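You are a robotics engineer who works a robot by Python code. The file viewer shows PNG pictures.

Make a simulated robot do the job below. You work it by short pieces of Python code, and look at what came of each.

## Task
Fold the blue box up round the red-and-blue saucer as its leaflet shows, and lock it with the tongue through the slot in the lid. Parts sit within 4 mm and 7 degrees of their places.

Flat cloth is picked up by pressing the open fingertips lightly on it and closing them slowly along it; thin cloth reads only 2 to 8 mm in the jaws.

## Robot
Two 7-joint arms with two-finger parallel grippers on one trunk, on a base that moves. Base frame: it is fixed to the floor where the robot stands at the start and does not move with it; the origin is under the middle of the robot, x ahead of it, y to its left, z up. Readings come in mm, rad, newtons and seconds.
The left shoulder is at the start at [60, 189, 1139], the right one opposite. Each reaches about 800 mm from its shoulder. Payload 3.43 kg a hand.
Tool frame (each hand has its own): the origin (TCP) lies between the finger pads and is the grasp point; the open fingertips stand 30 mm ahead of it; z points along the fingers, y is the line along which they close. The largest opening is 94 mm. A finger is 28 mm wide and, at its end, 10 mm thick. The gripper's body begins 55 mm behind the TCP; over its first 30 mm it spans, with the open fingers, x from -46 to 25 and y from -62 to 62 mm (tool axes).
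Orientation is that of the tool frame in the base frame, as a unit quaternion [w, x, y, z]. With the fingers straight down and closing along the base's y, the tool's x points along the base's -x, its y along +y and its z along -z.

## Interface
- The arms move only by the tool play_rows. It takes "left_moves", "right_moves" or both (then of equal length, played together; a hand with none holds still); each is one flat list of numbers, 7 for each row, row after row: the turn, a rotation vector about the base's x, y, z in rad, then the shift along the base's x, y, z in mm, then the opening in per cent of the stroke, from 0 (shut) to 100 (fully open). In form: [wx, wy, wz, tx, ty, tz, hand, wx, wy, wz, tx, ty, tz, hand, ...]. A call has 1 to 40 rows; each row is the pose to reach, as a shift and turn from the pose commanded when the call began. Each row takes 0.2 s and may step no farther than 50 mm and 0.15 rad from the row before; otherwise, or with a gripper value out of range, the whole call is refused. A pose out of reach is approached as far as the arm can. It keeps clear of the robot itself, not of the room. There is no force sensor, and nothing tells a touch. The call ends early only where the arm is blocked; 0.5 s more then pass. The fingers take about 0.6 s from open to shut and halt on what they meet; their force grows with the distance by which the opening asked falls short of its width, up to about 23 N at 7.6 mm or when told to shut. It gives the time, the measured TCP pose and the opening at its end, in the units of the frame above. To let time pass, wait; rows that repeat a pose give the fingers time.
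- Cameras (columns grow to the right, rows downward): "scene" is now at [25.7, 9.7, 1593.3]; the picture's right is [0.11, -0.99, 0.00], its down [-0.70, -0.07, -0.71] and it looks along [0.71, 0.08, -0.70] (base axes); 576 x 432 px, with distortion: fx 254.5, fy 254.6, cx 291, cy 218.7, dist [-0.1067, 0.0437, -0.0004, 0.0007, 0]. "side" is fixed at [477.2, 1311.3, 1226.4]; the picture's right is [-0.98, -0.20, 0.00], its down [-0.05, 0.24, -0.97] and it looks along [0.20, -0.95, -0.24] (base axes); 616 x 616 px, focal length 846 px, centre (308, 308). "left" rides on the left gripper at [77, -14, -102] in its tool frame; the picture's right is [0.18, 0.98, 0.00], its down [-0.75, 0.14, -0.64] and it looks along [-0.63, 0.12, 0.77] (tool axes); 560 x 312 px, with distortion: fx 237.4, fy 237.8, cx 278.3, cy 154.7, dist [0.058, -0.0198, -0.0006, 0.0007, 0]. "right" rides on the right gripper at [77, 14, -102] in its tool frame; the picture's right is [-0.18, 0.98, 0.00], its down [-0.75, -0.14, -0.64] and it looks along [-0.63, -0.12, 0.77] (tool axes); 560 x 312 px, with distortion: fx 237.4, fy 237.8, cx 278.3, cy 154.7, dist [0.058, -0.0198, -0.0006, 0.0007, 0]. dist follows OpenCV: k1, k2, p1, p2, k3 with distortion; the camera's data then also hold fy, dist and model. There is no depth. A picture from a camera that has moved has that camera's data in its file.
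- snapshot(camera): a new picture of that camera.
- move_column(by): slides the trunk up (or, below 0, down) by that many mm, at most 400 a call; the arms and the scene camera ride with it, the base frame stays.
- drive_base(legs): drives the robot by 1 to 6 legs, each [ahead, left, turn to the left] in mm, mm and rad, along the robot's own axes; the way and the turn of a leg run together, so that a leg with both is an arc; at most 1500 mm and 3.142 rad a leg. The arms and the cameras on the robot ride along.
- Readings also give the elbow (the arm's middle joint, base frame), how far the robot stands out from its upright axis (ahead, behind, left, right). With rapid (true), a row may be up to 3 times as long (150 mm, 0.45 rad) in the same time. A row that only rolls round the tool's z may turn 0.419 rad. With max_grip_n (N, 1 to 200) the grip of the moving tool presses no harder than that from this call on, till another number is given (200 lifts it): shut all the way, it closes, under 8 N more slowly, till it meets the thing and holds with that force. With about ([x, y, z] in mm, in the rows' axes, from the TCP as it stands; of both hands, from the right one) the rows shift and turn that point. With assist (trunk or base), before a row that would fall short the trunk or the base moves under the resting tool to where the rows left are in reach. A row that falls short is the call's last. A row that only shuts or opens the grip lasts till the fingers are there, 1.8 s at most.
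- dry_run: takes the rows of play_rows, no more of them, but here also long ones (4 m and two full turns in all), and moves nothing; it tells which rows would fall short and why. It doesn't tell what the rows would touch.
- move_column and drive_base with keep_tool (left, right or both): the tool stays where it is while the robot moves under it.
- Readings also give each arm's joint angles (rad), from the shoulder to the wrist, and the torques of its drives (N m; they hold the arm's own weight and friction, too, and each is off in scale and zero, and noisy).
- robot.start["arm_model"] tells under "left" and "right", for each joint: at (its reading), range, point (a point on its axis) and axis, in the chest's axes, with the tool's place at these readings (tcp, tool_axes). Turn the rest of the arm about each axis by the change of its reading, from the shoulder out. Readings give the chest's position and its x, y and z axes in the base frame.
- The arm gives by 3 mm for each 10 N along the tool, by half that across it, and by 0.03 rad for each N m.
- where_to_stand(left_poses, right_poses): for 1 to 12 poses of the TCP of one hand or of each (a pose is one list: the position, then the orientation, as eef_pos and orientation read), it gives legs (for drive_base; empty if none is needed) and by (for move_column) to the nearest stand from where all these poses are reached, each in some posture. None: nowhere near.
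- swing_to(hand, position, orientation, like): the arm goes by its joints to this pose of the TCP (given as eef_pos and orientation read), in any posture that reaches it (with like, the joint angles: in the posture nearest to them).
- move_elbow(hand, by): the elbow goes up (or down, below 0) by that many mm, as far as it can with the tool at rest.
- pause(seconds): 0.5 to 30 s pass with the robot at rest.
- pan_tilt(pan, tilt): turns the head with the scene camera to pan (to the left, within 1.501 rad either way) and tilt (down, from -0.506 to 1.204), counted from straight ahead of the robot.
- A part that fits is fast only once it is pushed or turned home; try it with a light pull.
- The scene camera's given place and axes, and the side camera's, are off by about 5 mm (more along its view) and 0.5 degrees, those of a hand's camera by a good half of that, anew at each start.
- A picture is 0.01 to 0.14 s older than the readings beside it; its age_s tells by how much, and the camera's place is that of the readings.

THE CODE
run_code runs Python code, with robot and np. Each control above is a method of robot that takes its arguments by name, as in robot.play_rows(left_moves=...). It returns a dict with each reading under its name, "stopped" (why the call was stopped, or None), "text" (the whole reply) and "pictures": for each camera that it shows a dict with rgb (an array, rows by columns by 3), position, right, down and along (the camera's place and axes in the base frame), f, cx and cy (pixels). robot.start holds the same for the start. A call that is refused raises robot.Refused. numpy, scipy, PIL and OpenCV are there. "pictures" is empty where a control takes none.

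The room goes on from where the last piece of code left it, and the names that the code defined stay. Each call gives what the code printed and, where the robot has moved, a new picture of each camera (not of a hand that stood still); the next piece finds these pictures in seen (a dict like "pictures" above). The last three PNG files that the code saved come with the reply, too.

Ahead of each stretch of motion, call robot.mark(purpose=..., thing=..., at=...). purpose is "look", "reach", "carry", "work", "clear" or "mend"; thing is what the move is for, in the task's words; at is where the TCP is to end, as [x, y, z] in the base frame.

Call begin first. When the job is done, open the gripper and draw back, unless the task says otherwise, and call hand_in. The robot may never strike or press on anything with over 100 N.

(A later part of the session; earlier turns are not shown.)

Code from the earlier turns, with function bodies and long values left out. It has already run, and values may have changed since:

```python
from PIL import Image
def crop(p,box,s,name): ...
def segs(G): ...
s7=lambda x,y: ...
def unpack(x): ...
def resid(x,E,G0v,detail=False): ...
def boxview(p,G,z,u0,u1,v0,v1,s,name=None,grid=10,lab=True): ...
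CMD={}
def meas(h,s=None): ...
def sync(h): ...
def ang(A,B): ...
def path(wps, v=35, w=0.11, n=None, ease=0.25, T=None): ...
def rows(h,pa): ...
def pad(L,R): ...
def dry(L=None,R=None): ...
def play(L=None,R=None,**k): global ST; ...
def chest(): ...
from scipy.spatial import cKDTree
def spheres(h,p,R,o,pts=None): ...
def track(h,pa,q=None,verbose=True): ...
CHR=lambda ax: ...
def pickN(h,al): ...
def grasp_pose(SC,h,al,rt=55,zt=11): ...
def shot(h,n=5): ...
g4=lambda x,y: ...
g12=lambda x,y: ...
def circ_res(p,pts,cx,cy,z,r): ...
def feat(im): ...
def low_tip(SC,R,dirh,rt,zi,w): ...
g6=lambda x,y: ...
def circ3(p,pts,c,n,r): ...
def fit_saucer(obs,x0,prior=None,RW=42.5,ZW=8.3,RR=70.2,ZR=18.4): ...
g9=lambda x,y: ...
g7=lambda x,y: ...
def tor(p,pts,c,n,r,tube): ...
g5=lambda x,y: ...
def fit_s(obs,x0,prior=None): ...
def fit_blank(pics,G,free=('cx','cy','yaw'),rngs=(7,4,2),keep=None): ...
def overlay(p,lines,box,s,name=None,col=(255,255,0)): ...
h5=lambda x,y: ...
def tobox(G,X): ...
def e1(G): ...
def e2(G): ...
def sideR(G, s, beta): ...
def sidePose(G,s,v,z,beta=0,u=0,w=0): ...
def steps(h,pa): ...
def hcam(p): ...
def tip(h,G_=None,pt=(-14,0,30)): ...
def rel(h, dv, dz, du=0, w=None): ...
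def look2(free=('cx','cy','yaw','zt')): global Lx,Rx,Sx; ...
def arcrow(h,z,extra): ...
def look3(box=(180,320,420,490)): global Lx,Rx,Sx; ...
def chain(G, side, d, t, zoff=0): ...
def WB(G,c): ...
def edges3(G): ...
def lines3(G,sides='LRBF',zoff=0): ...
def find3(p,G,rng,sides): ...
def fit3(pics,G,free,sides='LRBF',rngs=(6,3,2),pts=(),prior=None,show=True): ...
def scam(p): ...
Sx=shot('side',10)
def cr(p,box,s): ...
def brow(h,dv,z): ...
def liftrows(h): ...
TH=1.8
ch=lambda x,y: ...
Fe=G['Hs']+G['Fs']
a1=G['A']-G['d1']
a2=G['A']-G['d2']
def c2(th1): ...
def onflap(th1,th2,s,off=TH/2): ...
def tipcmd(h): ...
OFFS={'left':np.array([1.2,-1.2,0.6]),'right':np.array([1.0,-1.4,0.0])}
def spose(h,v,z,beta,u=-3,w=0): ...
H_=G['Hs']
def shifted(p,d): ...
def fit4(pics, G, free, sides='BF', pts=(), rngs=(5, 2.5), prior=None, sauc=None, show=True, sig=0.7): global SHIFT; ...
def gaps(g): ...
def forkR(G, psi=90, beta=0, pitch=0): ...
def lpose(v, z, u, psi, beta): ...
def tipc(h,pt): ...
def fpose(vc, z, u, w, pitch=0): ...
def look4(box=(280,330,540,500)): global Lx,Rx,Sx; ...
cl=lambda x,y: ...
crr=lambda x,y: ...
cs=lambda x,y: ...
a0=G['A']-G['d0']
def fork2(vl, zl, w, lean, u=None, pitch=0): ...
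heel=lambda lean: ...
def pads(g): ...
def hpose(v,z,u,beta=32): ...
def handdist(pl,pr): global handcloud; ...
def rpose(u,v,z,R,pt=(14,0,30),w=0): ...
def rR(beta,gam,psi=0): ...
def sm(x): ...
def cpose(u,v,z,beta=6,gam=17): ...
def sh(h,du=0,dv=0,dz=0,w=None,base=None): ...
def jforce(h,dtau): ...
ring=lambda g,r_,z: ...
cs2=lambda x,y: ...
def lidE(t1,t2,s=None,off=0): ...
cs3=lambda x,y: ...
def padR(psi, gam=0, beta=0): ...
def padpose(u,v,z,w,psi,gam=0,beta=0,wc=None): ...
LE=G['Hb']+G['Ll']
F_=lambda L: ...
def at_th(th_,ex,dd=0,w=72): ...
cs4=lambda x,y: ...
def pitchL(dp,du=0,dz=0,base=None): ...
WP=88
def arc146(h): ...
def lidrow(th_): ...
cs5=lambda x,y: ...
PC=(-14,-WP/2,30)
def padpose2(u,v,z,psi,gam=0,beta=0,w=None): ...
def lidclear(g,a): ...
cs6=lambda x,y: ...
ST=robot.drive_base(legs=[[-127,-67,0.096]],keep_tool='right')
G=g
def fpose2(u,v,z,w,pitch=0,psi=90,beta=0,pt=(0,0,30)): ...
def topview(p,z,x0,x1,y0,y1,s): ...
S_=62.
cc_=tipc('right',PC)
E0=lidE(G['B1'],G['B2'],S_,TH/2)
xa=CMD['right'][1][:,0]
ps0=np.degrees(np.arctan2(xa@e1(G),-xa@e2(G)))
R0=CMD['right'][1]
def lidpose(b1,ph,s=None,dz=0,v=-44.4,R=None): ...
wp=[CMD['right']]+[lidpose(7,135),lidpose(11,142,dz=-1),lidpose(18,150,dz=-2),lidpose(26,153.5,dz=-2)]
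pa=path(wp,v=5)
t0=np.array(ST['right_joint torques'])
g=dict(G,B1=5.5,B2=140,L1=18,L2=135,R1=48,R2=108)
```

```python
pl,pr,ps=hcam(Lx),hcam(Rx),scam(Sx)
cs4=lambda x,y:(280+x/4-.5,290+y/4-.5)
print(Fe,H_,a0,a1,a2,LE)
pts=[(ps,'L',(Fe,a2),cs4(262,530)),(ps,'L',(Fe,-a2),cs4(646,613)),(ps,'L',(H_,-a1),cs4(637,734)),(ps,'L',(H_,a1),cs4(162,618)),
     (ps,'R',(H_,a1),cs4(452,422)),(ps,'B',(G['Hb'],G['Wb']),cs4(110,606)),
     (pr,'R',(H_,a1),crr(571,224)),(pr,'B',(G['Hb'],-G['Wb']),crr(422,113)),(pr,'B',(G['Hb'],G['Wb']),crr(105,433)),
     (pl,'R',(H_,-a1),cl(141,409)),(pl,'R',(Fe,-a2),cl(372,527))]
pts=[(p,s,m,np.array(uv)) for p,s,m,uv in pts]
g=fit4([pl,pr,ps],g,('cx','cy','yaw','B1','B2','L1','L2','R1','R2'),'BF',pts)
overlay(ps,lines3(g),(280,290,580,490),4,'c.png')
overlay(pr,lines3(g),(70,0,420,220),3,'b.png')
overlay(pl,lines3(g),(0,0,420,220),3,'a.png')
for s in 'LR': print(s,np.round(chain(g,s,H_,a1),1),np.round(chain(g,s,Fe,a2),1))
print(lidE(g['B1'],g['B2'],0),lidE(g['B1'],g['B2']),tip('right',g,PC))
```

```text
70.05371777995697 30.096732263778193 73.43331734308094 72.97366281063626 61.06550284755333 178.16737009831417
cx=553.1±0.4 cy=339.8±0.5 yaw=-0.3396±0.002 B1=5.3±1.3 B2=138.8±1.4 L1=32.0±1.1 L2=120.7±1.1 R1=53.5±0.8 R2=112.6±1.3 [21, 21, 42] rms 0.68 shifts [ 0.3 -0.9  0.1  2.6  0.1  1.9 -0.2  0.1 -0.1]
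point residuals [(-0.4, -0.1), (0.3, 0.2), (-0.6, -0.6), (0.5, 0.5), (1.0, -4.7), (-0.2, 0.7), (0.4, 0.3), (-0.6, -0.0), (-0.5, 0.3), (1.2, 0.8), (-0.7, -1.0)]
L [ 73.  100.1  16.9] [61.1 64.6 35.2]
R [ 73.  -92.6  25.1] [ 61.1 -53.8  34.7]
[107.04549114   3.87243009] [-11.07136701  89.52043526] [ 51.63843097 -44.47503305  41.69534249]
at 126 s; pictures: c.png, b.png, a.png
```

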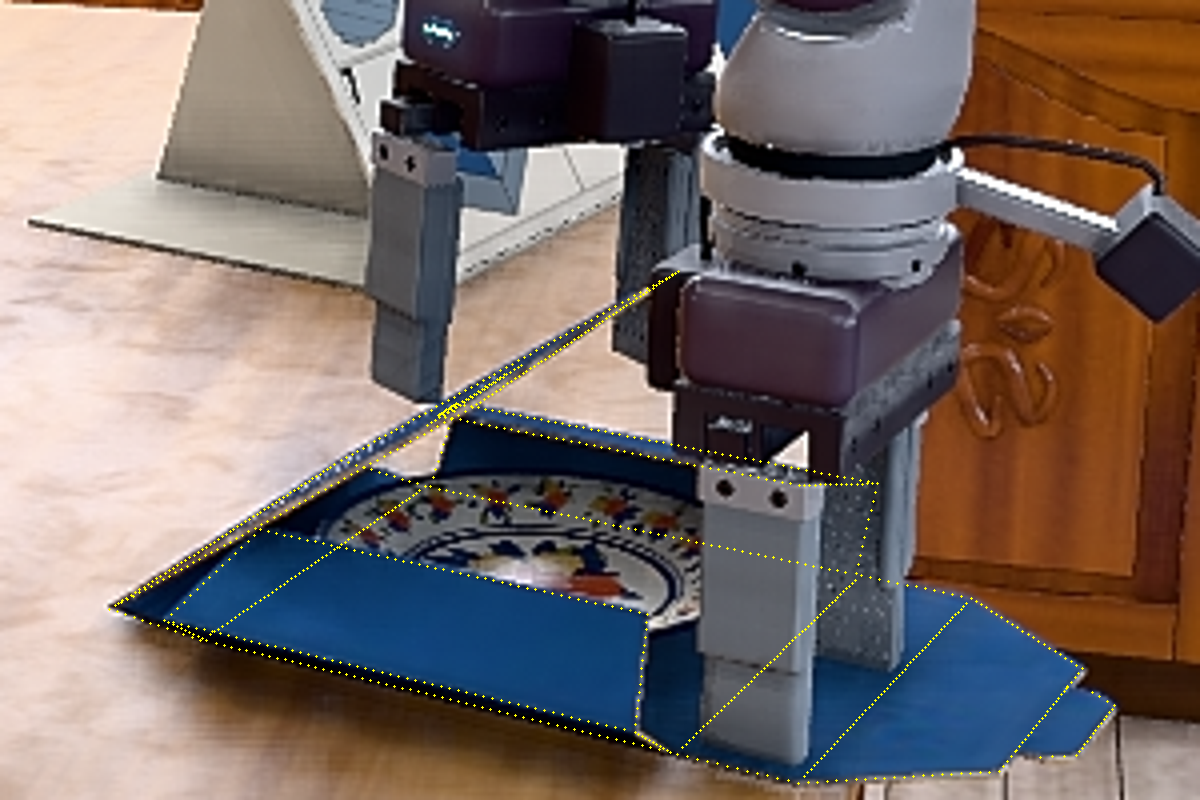

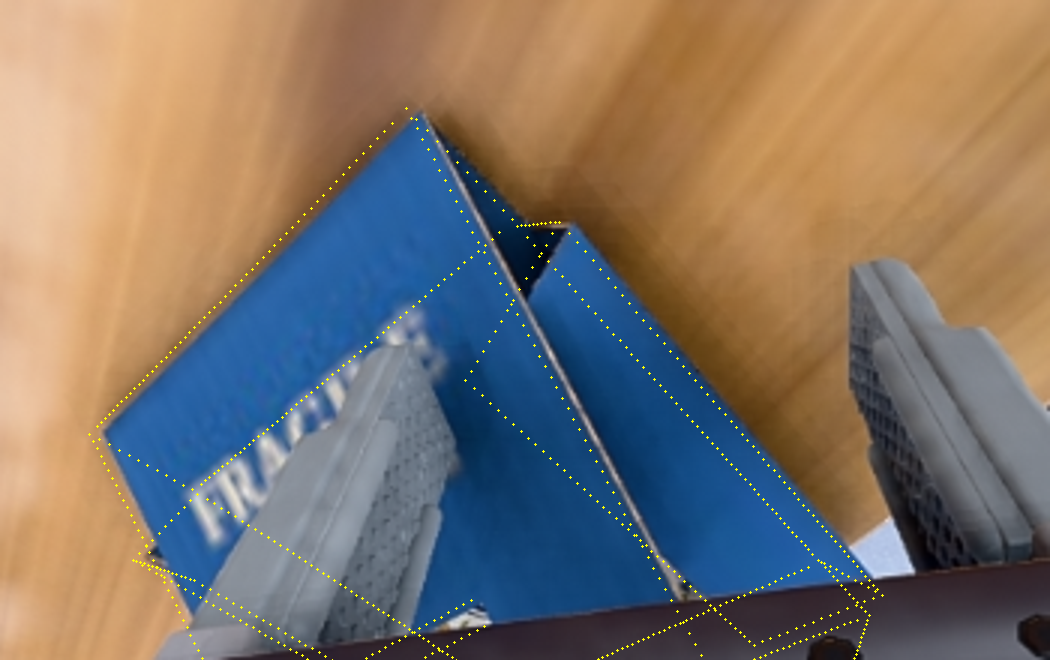

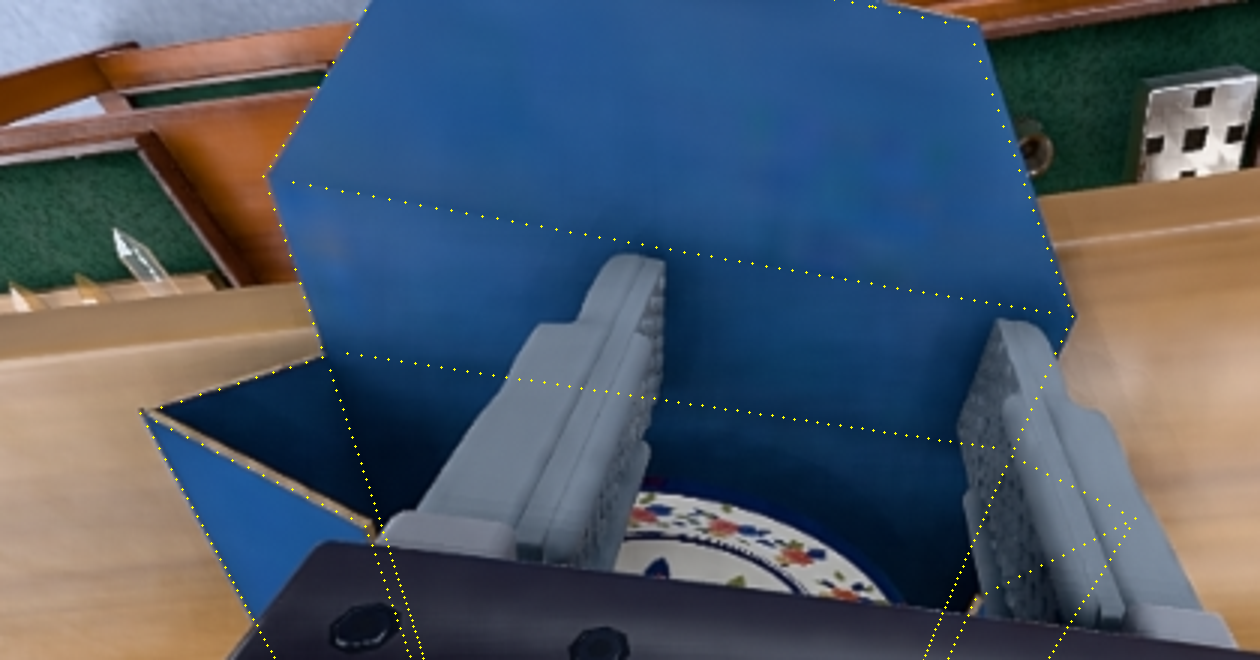

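```python
G=dict(g)
import linecache
ks=[k for k in linecache.cache if not k.startswith('/')]
print(len(ks),ks[:3],ks[-3:])
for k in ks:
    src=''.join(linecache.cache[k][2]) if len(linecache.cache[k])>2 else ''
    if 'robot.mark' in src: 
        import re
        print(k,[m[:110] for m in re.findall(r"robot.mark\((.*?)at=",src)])
```

```text
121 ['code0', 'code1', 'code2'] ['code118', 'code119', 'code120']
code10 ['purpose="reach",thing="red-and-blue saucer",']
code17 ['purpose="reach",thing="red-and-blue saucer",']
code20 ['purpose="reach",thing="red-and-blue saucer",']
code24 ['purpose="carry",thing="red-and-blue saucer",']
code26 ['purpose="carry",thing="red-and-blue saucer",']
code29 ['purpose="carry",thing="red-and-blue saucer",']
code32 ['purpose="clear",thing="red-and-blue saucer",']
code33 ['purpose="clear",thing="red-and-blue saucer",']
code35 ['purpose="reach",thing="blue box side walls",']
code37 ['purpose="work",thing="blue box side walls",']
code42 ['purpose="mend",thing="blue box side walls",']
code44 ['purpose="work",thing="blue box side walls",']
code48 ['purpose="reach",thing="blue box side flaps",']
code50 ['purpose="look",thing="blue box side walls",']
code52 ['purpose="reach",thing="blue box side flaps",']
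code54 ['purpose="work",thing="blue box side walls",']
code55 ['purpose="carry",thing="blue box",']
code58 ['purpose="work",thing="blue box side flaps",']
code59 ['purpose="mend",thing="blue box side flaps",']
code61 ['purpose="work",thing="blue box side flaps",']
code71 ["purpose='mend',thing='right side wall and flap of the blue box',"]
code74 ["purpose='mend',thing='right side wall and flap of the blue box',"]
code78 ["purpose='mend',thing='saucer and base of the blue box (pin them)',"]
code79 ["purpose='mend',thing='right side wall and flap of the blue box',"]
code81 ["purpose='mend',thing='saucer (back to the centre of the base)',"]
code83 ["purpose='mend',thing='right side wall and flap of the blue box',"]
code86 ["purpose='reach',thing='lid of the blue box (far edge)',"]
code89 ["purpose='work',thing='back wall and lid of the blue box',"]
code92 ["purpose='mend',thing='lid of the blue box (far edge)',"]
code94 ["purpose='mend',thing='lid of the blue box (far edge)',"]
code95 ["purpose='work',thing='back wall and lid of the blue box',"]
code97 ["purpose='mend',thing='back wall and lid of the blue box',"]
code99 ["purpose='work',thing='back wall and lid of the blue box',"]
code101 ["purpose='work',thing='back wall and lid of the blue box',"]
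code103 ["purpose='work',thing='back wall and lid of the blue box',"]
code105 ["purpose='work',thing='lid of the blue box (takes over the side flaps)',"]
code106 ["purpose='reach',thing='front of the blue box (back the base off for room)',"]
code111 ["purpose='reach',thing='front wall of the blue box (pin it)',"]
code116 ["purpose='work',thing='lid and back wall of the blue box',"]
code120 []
at 126 s; pictures: none, as the robot has not moved
```

```python
OFFS['right']=np.array([0.8,1.0,0.9])
def lidphi(g,a,h='right'):
    cb=tobox(g,handcloud(h,*a));H0=lidE(g['B1'],g['B2'],0);d=cb[:,[0,2]]-H0;r_=np.hypot(*d.T);ph=np.degrees(np.arctan2(d[:,1],d[:,0]))
    m=(abs(cb[:,1])<76)&(r_<148)&(r_>2)
    i=np.argmax(np.where(m,ph,-999));return round(ph[i]),round(r_[i]),round(cb[i,1])
def sideclear(g,a,h='right',sd='R'):
    cb=tobox(g,handcloud(h,*a));pl_=np.array([chain(g,sd,d,t) for d in np.linspace(1,Fe,36) for t in np.linspace(-1,1,50)*np.interp(d,[0,H_,Fe],[a0,a1,a2])]);return cKDTree(cb).query(pl_)[0].min().round()
print(tipc('right',PC))
wp=[CMD['right'],padpose2(66,-48,38,58,-1.5,1.5),padpose2(85,-55,28,48,-1,1),padpose2(104,-62,16,35,0,0),padpose2(111.5,-65,5,28,0.5,0),padpose2(111.5,-65,0.5,28,0.5,0)]
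pa=path(wp,v=9,w=0.1,T=[1.6,2.3,2.6,1.7,1.0],n=12,ease=0.2);print(len(pa),steps('right',pa));print(dry(None,pa))
for a in pa: print(tobox(G,a[0]+a[1]@np.array(PC)).round(1),lidphi(G,a),sideclear(G,a),handdist([CMD['left']],[a]))
r_=track('right',pa)
```

```text
[ 49.44772302 -46.07579716  40.2819944 ]
12 (np.float64(6.23145762395476), np.float64(0.08130350876630767))
every row is in reach
[ 53.6 -46.7  39.7] (146, 64, -47) 6.0 [80.]
[ 60.2 -47.8  38.4] (144, 58, -48) 6.0 [85.]
[ 68.  -49.8  36.2] (140, 51, -50) 8.0 [90.]
[ 75.5 -52.6  32.4] (138, 42, -53) 14.0 [95.]
[ 82.7 -55.5  28. ] (135, 34, -55) 20.0 [99.]
[ 89.8 -57.9  24. ] (131, 27, -58) 26.0 [102.]
[ 96.7 -60.5  20.1] (124, 135, -73) 25.0 [105.]
[102.6 -62.8  15.7] (125, 131, -73) 22.0 [108.]
[107.7 -64.7  10.1] (126, 126, -72) 18.0 [109.]
[110.7 -66.    4.4] (126, 120, -70) 15.0 [109.]
[110.7 -66.    1.2] (127, 118, -70) 15.0 [109.]
[110.7 -66.   -0.4] (127, 116, -70) 15.0 [109.]
0 [-0.26  0.77  0.39  1.38  0.02  0.56 -2.01] err 0.0 leaf 155 (0)
1 [-0.25  0.78  0.38  1.36  0.01  0.57 -1.98] err 0.0 leaf 151 (0)
2 [-0.24  0.8   0.37  1.34  0.01  0.59 -1.93] err 0.0 leaf 145 (0)
3 [-0.24  0.82  0.37  1.32  0.01  0.6  -1.88] err 0.0 leaf 140 (0)
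4 [-0.23  0.85  0.36  1.3   0.01  0.61 -1.81] err 0.0 leaf 135 (0)
5 [-0.22  0.87  0.35  1.28  0.    0.62 -1.74] err 0.0 leaf 132 (0)
6 [-0.22  0.89  0.34  1.25 -0.    0.64 -1.66] err 0.0 leaf 129 (0)
7 [-0.21  0.92  0.33  1.23 -0.    0.66 -1.59] err 0.0 leaf 128 (0)
8 [-0.21  0.94  0.33  1.21  0.    0.67 -1.51] err 0.0 leaf 127 (0)
9 [-0.21  0.96  0.32  1.19  0.01  0.67 -1.47] err 0.0 leaf 125 (0)
10 [-0.21  0.97  0.33  1.19  0.01  0.67 -1.47] err 0.0 leaf 124 (0)
11 [-0.21  0.97  0.33  1.18  0.01  0.66 -1.47] err 0.0 leaf 123 (0)
11 [-0.21  0.97  0.33  1.18  0.01  0.66 -1.47] err 0.0 leaf 123 (0)
min leaf 123 max err 0.0
at 126 s; pictures: scene, side
```

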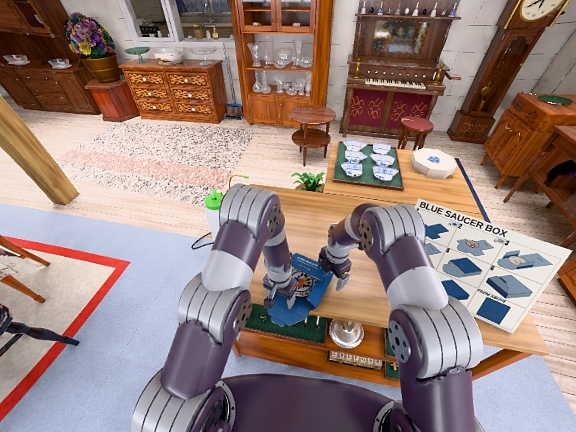

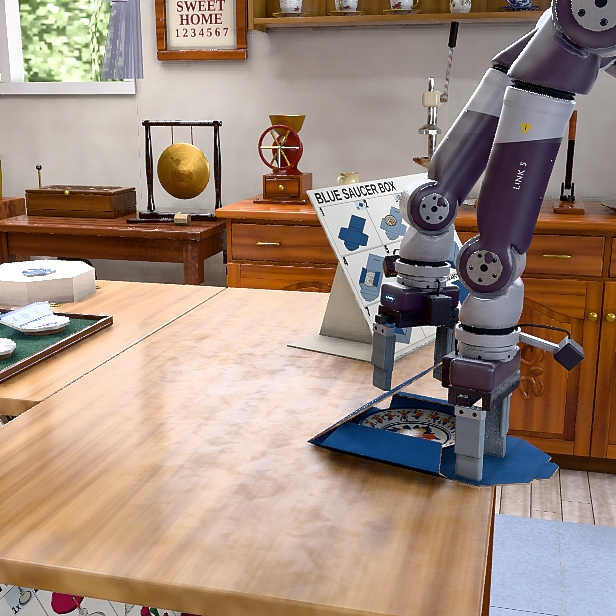

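```python
Lr=[CMD['left']]*8+[sh('left',dz=-k) for k in(0.6,1.4,2.1,2.5)]
robot.mark(purpose='mend',thing='back wall of the blue box (its outer crease)',at=pa[-1][0].round().tolist())
play(Lr,pa)
print('corner',tip('right',G,PC))
look4();crop(Sx,(280,290,580,490),4,'c.png')
```

```text
left t 128.9 pos [473.9 396.2 851.7] err [0.  1.8 6.8] rot err deg [-0.11  0.02 -0.23] w 64.5 q [-0.258, 1.019, -0.166, 2.054, 0.0, 0.234, -0.143] tau [-0.23, -6.8, -3.5, -1.43, 0.1, -0.55, 0.0]
right t 128.9 pos [593.6 220.9 851.6] err [-0.7  0.7  1.3] rot err deg [ 0.13 -0.12  0.13] w 88.1 q [-0.209, 0.967, 0.33, 1.189, 0.009, 0.658, -1.468] tau [0.34, -17.21, -9.01, -3.8, 0.0, 0.22, -0.06]
corner [109.75045948 -65.41849911   1.05663618]
at 129 s; pictures: scene, right, side, a.png, b.png, c.png
```

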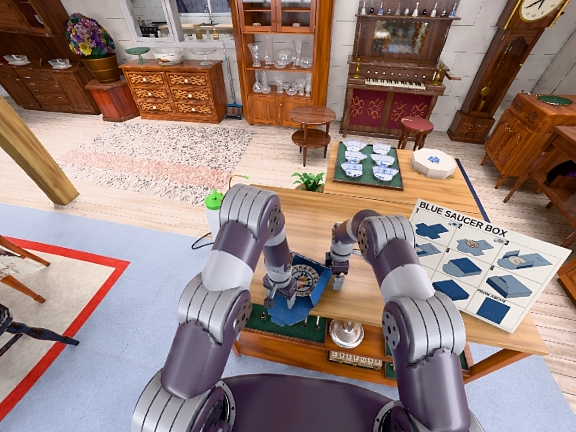

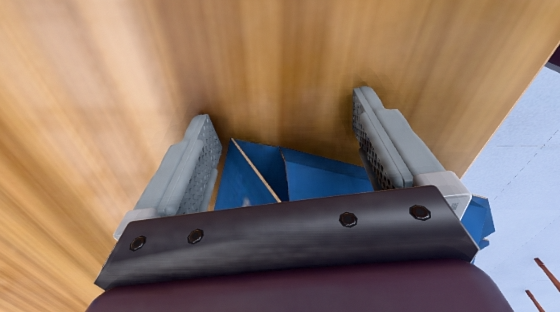

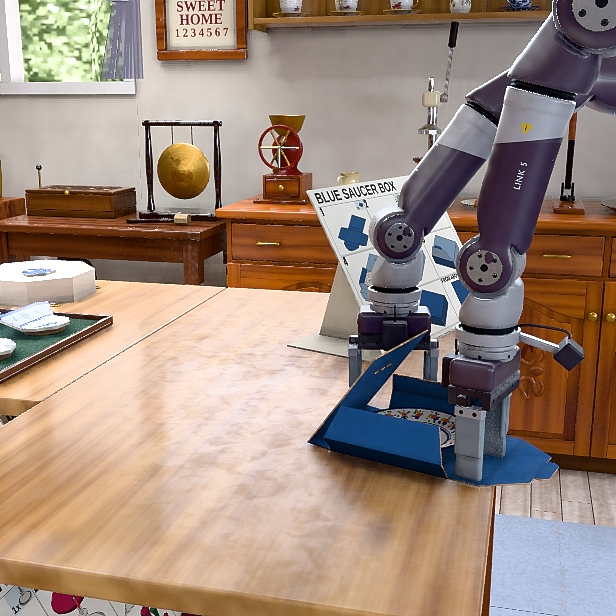

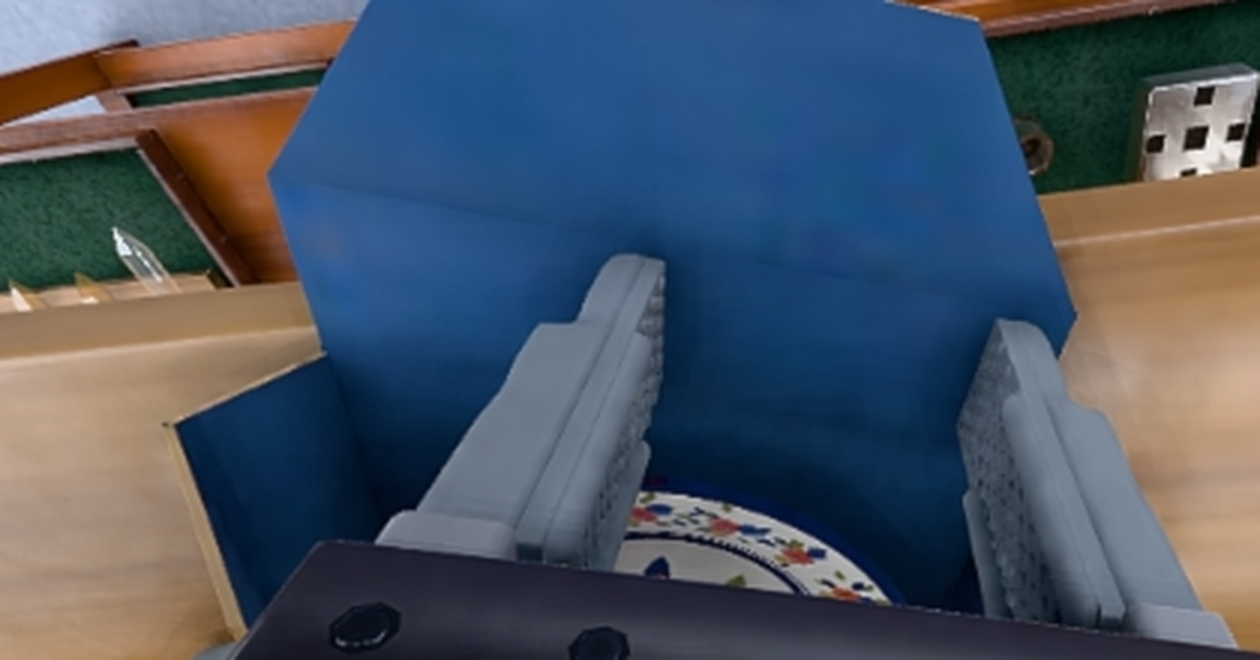

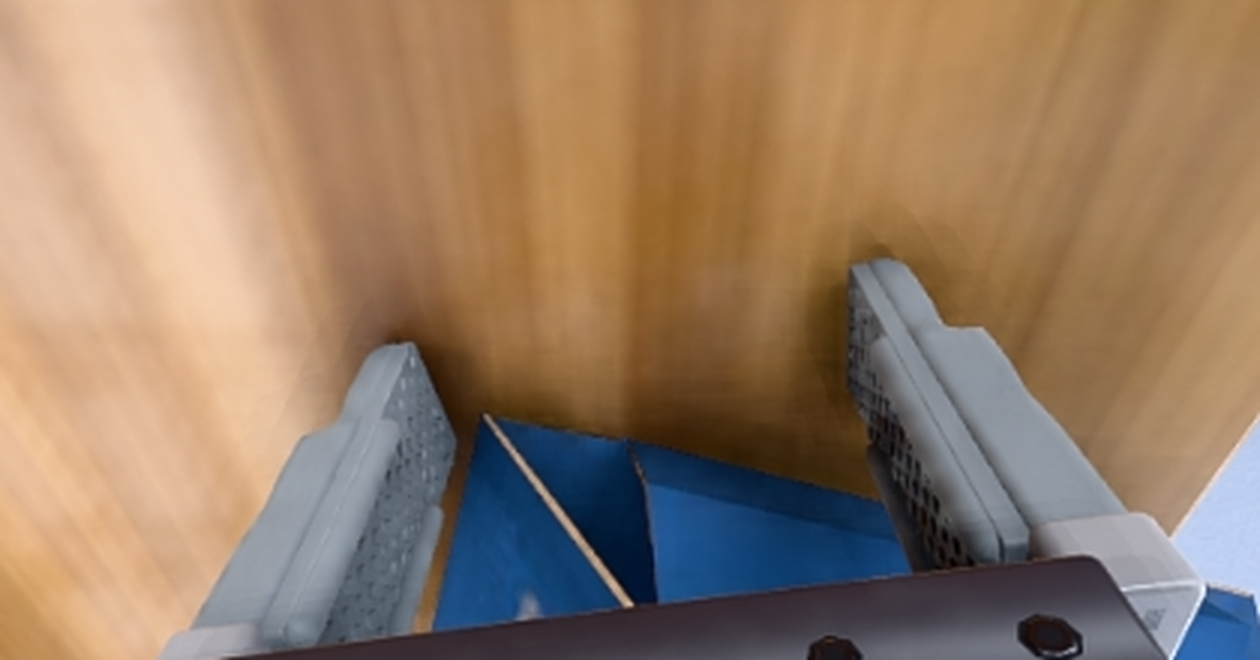

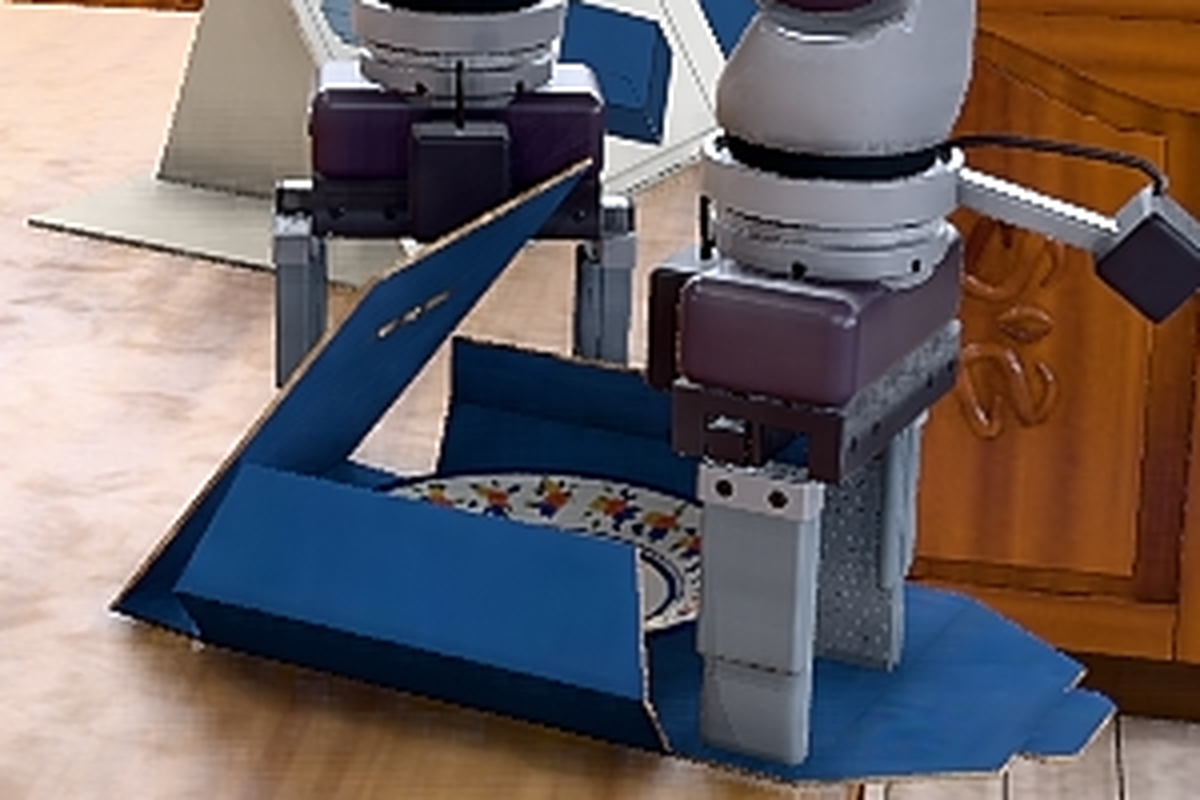

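```python
pl,pr,ps=hcam(Lx),hcam(Rx),scam(Sx)
pts=[(ps,'L',(Fe,a2),cs4(240,462)),(ps,'L',(Fe,-a2),cs4(637,546)),(ps,'L',(H_,-a1),cs4(644,699)),(ps,'L',(H_,a1),cs4(176,591)),
     (ps,'R',(Fe,a2),cs4(454,338)),(ps,'B',(G['Hb'],G['Wb']),cs4(110,607)),(ps,'B',(LE,-G['Wb']),cs4(591,160)),(ps,'B',(LE,G['Wb']),cs4(376,281)),
     (pr,'R',(H_,a1),crr(646,480)),(pr,'B',(G['Hb'],-G['Wb']),crr(486,414)),(pr,'R',(0.01,a0),crr(630,439)),
     (pl,'R',(H_,-a1),cl(168,425))]
pts=[(p,s,m,np.array(uv)) for p,s,m,uv in pts]
g=dict(G,B1=5,B2=122,L1=52,L2=70,R1=66,R2=62)
g=fit4([pl,pr,ps],g,('cx','cy','yaw','B1','B2','L1','L2','R1','R2'),'BF',pts)
overlay(ps,lines3(g),(280,290,580,490),4,'c.png')
prs=shifted(pr,SHIFT['right'])
overlay(prs,lines3(g),(170,90,330,210),7,'b.png')
for s in 'LR': print(s,np.round(chain(g,s,H_,a1),1),np.round(chain(g,s,Fe,a2),1))
print(lidE(g['B1'],g['B2'],0),lidE(g['B1'],g['B2']),tip('right',g,PC),tobox(g,meas('right')[0]+SHIFT['right']+meas('right')[1]@np.array(PC)))
```

```text
cx=552.9±0.3 cy=339.0±0.6 yaw=-0.3395±0.002 B1=5.1±0.8 B2=121.9±0.7 L1=49.2±0.9 L2=66.7±2.3 R1=65.5±0.7 R2=64.1±1.6 [19, 5, 97] rms 0.48 shifts [-0.  -1.5  0.5  1.1  0.6  1.2 -0.1  0.   0. ]
point residuals [(0.5, 0.3), (-0.7, -0.3), (0.3, 0.2), (-0.0, -0.1), (-0.7, -0.3), (0.1, 0.4), (0.7, 0.8), (0.5, 0.8), (0.8, 0.5), (-0.6, 0.3), (-1.2, 1.1), (-0.5, -0.0)]
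L [73.  94.3 23.7] [61.1 76.8 59.6]
R [ 73.  -87.1  28.3] [ 61.1 -61.6  59.1]
[107.053176     3.78816022] [ 19.08309704 120.18591869] [109.71985245 -64.64506306   1.05663618] [110.56043077 -63.70655206   2.23715828]
at 129 s; pictures: c.png, b.png
```

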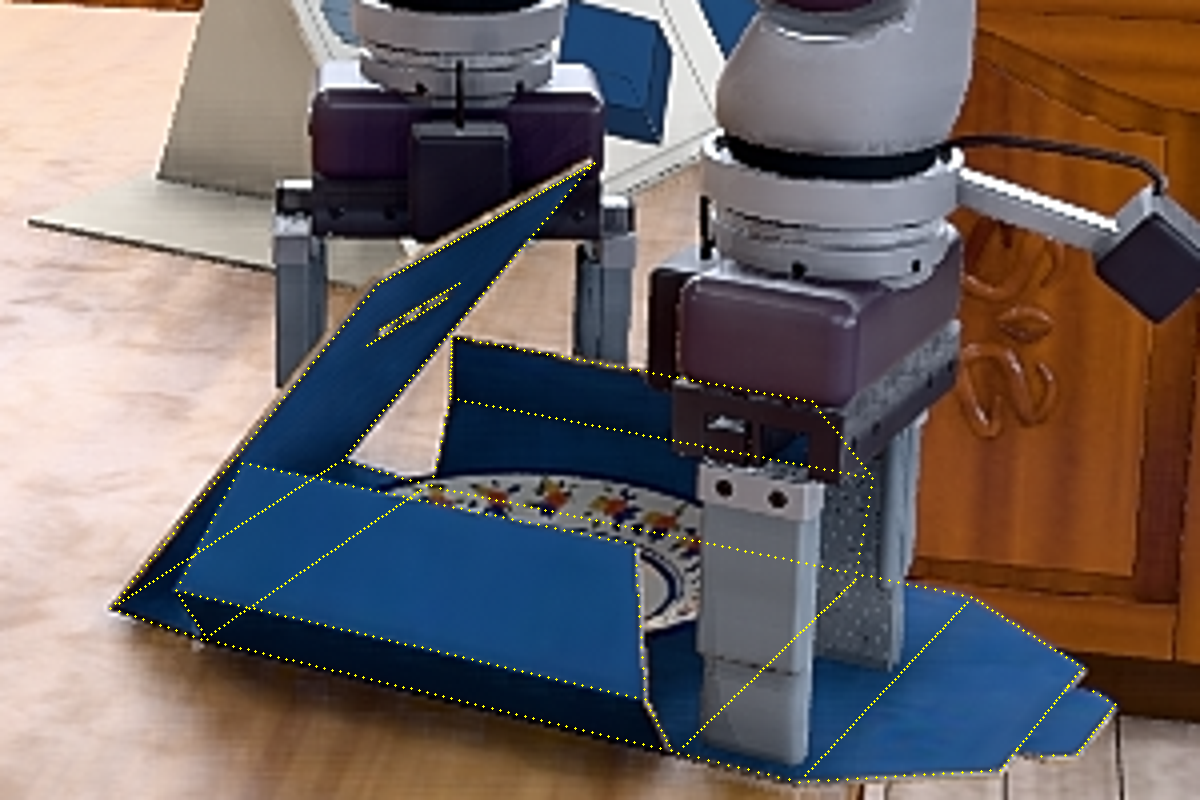

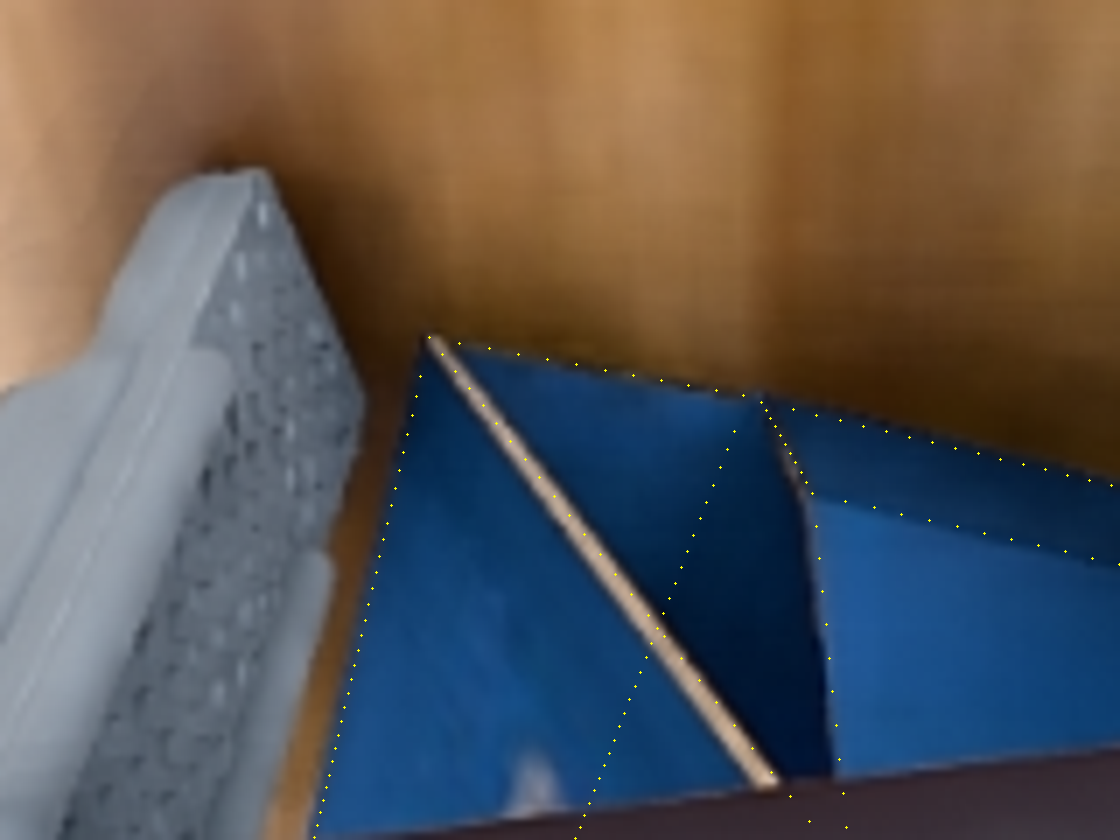

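```python
G=dict(g)
print('left tip centre now (cmd, meas)',tipc('left',(0,0,30)),tip('left',G,(0,0,30)),tobox(G,meas('left')[0]+SHIFT['left']+meas('left')[1]@np.array([0,0,30.])))
OFFS['left']=np.array([0.0,1.0,0.4])
def holdpose(u,v,z,w,pitch=7,dl=8,beta=-1):
    # the right finger's pad, its low front edge, at (u,v,z)
    return fpose2(u,v,z,w,pitch,90-dl,beta,pt=(14,-w/2,30))
a=holdpose(-101,21,1.8,60);R_=a[1]
for nm,pt in dict(Rfront=(14,-30,30),Rback=(-14,-30,30),Lfront=(14,30,30),Lback=(-14,30,30),Lback28=(-14,30,4),Rback20=(-14,-30,12),bumpL=(-46,24,-66),bumpR=(-46,-24,-66)).items(): print(nm,tobox(G,a[0]+R_@np.array(pt)).round(1))
```

```text
left tip centre now (cmd, meas) [-92.93858365  25.85286373  -5.5       ] [-93.50083606  27.54274329   1.30005997] [-93.01127113  26.11461713   1.8189742 ]
Rfront [-101.    20.     1.4]
Rback [-73.5  16.1   4.7]
Lfront [-92.8  79.4   3.4]
Lback [-65.3  75.5   6.8]
Lback28 [-68.5  75.1  32.6]
Rback20 [-75.7  15.8  22.6]
bumpL [-46.4  63.4 105.6]
bumpR [-52.9  15.9 104. ]
at 129 s; pictures: none, as the robot has not moved
```

```python
OFFS['left']=np.array([-0.1,0.3,0.4])
VR=24.7
wp=[CMD['left'],fpose2(-93.5,27,5,66),fpose2(-94,50,7,80,2.5,88,-0.3),holdpose(-105.5,VR-1,6,84,6,5),holdpose(-100,VR,4,84),holdpose(-100,VR,-3.6,84)]
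La=path(wp,T=[1.6,2,1.8,1.5,1.6],n=10,ease=0.2)
Lb=[holdpose(-100,VR,-3.6,w) for w in (79,74,69,64,60,60)]
print(steps('left',La+Lb));print(dry(La+Lb,None))
r_=track('left',La+Lb,verbose=False)
for a,q in zip(La+Lb,r_):
    w=a[2];print(q[0].round(2),round(w),'Lback',tobox(G,a[0]+a[1]@np.array([-14,w/2,5])).round(1),'Rfront',tobox(G,a[0]+a[1]@np.array([14,-w/2,30])).round(1),sideclear(G,a,'left','L'),lidclear(G,a))
for b1,ph in[(45,134),(50,137),(60,142),(70,146),(80,149),(60,155),(70,155),(60,165),(70,165),(70,175),(80,175),(90,180)]: print(b1,ph,lidE(b1,ph-b1).round(),lidclear(dict(G,B1=b1,B2=ph-b1),Lb[-1]))
```

```text
(np.float64(14.149698642007), np.float64(0.046880248571378395))
every row is in reach
[-0.26  1.03 -0.17  2.04  0.    0.23 -0.14] 65 Lback [-79.   58.2  23.5] Rfront [-107.1   -6.4   -1.5] 10.0 66.0
[-0.26  1.02 -0.17  2.05  0.    0.24 -0.14] 66 Lback [-79.3  59.2  28.7] Rfront [-107.3   -6.4    3.7] 9.0 66.0
[-0.24  1.01 -0.17  2.06  0.01  0.23 -0.16] 71 Lback [-79.8  67.   30.6] Rfront [-108.1   -3.6    5.4] 7.0 68.0
[-0.2   1.   -0.16  2.08  0.02  0.19 -0.23] 78 Lback [-80.1  84.2  32. ] Rfront [-109.3    7.5    5.7] 6.0 71.0
[-0.18  0.99 -0.16  2.09  0.03  0.15 -0.3 ] 81 Lback [-78.1  95.8  33.7] Rfront [-108.5   16.2    5.8] 5.0 72.0
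[-0.16  0.99 -0.15  2.1   0.07  0.1  -0.38] 84 Lback [-74.  103.7  35.4] Rfront [-105.9   23.1    5.7] 10.0 71.0
[-0.16  0.99 -0.15  2.09  0.11  0.09 -0.46] 84 Lback [-66.9 103.8  35.4] Rfront [-101.6   24.3    4.7] 10.0 66.0
[-0.16  1.   -0.15  2.08  0.13  0.09 -0.49] 84 Lback [-64.  103.2  33.8] Rfront [-99.9  24.4   2.8] 9.0 64.0
[-0.16  1.01 -0.15  2.08  0.14  0.08 -0.51] 84 Lback [-64.  103.2  30. ] Rfront [-99.9  24.4  -1. ] 9.0 64.0
[-0.16  1.02 -0.15  2.07  0.15  0.08 -0.52] 84 Lback [-64.  103.2  27. ] Rfront [-99.9  24.4  -4. ] 9.0 65.0
[-0.17  1.01 -0.15  2.08  0.14  0.07 -0.51] 79 Lback [-64.7  98.3  26.8] Rfront [-99.9  24.4  -4. ] 4.0 65.0
[-0.17  1.01 -0.15  2.08  0.14  0.07 -0.49] 74 Lback [-65.4  93.3  26.6] Rfront [-99.9  24.4  -4. ] 1.0 65.0
[-0.18  1.01 -0.15  2.08  0.13  0.07 -0.48] 69 Lback [-66.   88.4  26.5] Rfront [-99.9  24.4  -4. ] 0.0 66.0
[-0.19  1.01 -0.14  2.09  0.13  0.07 -0.47] 64 Lback [-66.7  83.4  26.3] Rfront [-99.9  24.4  -4. ] 0.0 66.0
[-0.19  1.01 -0.14  2.09  0.12  0.06 -0.46] 60 Lback [-67.3  79.5  26.2] Rfront [-99.9  24.4  -4. ] 1.0 66.0
[-0.19  1.01 -0.14  2.09  0.12  0.06 -0.46] 60 Lback [-67.3  79.5  26.2] Rfront [-99.9  24.4  -4. ] 1.0 66.0
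45 134 [ -4. 129.] 45.0
50 137 [-11. 125.] 37.0
60 142 [-24. 119.] 23.0
70 146 [-35. 113.] 12.0
80 149 [-45. 108.] 3.0
60 155 [-41.  91.] 11.0
70 155 [-46.  93.] 7.0
60 165 [-50.  67.] 22.0
70 165 [-55.  69.] 17.0
70 175 [-59.  44.] 10.0
80 175 [-65.  45.] 5.0
90 180 [-71.  33.] 5.0
at 129 s; pictures: scene, side
```

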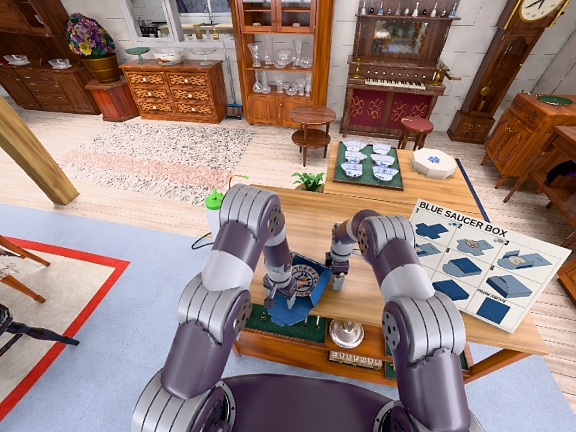

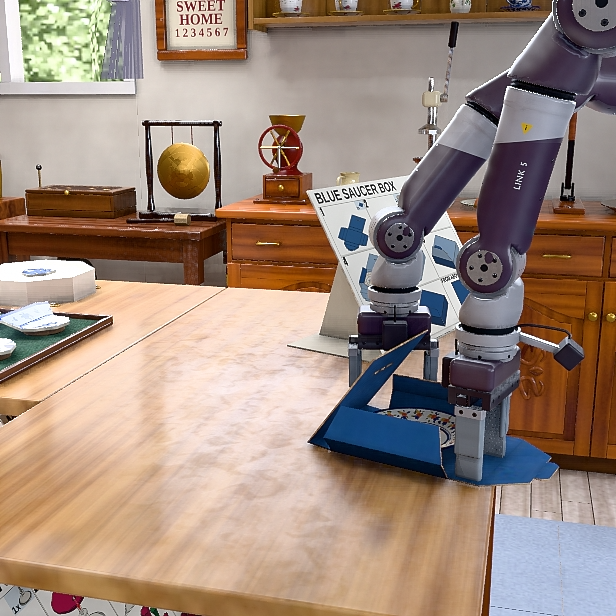

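```python
robot.mark(purpose='mend',thing='left side wall of the blue box (hold it up, pin the base)',at=Lb[-1][0].round().tolist())
play(La+Lb,None)
w_=meas('left')[2];print(tip('left',G,(14,-w_/2,30)),tip('left',G,(-14,w_/2,5)))
look4();crop(Sx,(280,290,580,490),4,'c.png')
```

```text
left t 132.1 pos [491.1 417.3 853.9] err [1.8 1.  5. ] rot err deg [-0.18  0.47 -0.08] w 58.9 q [-0.188, 0.988, -0.136, 2.087, 0.119, 0.086, -0.459] tau [-1.4, -8.09, -2.86, 0.15, 0.06, 0.08, 0.06]
[-98.69144265  26.3728863    1.31786546] [-65.91704303  80.48304818  30.91751262]
at 132 s; pictures: scene, left, side, a.png, b.png, c.png
```

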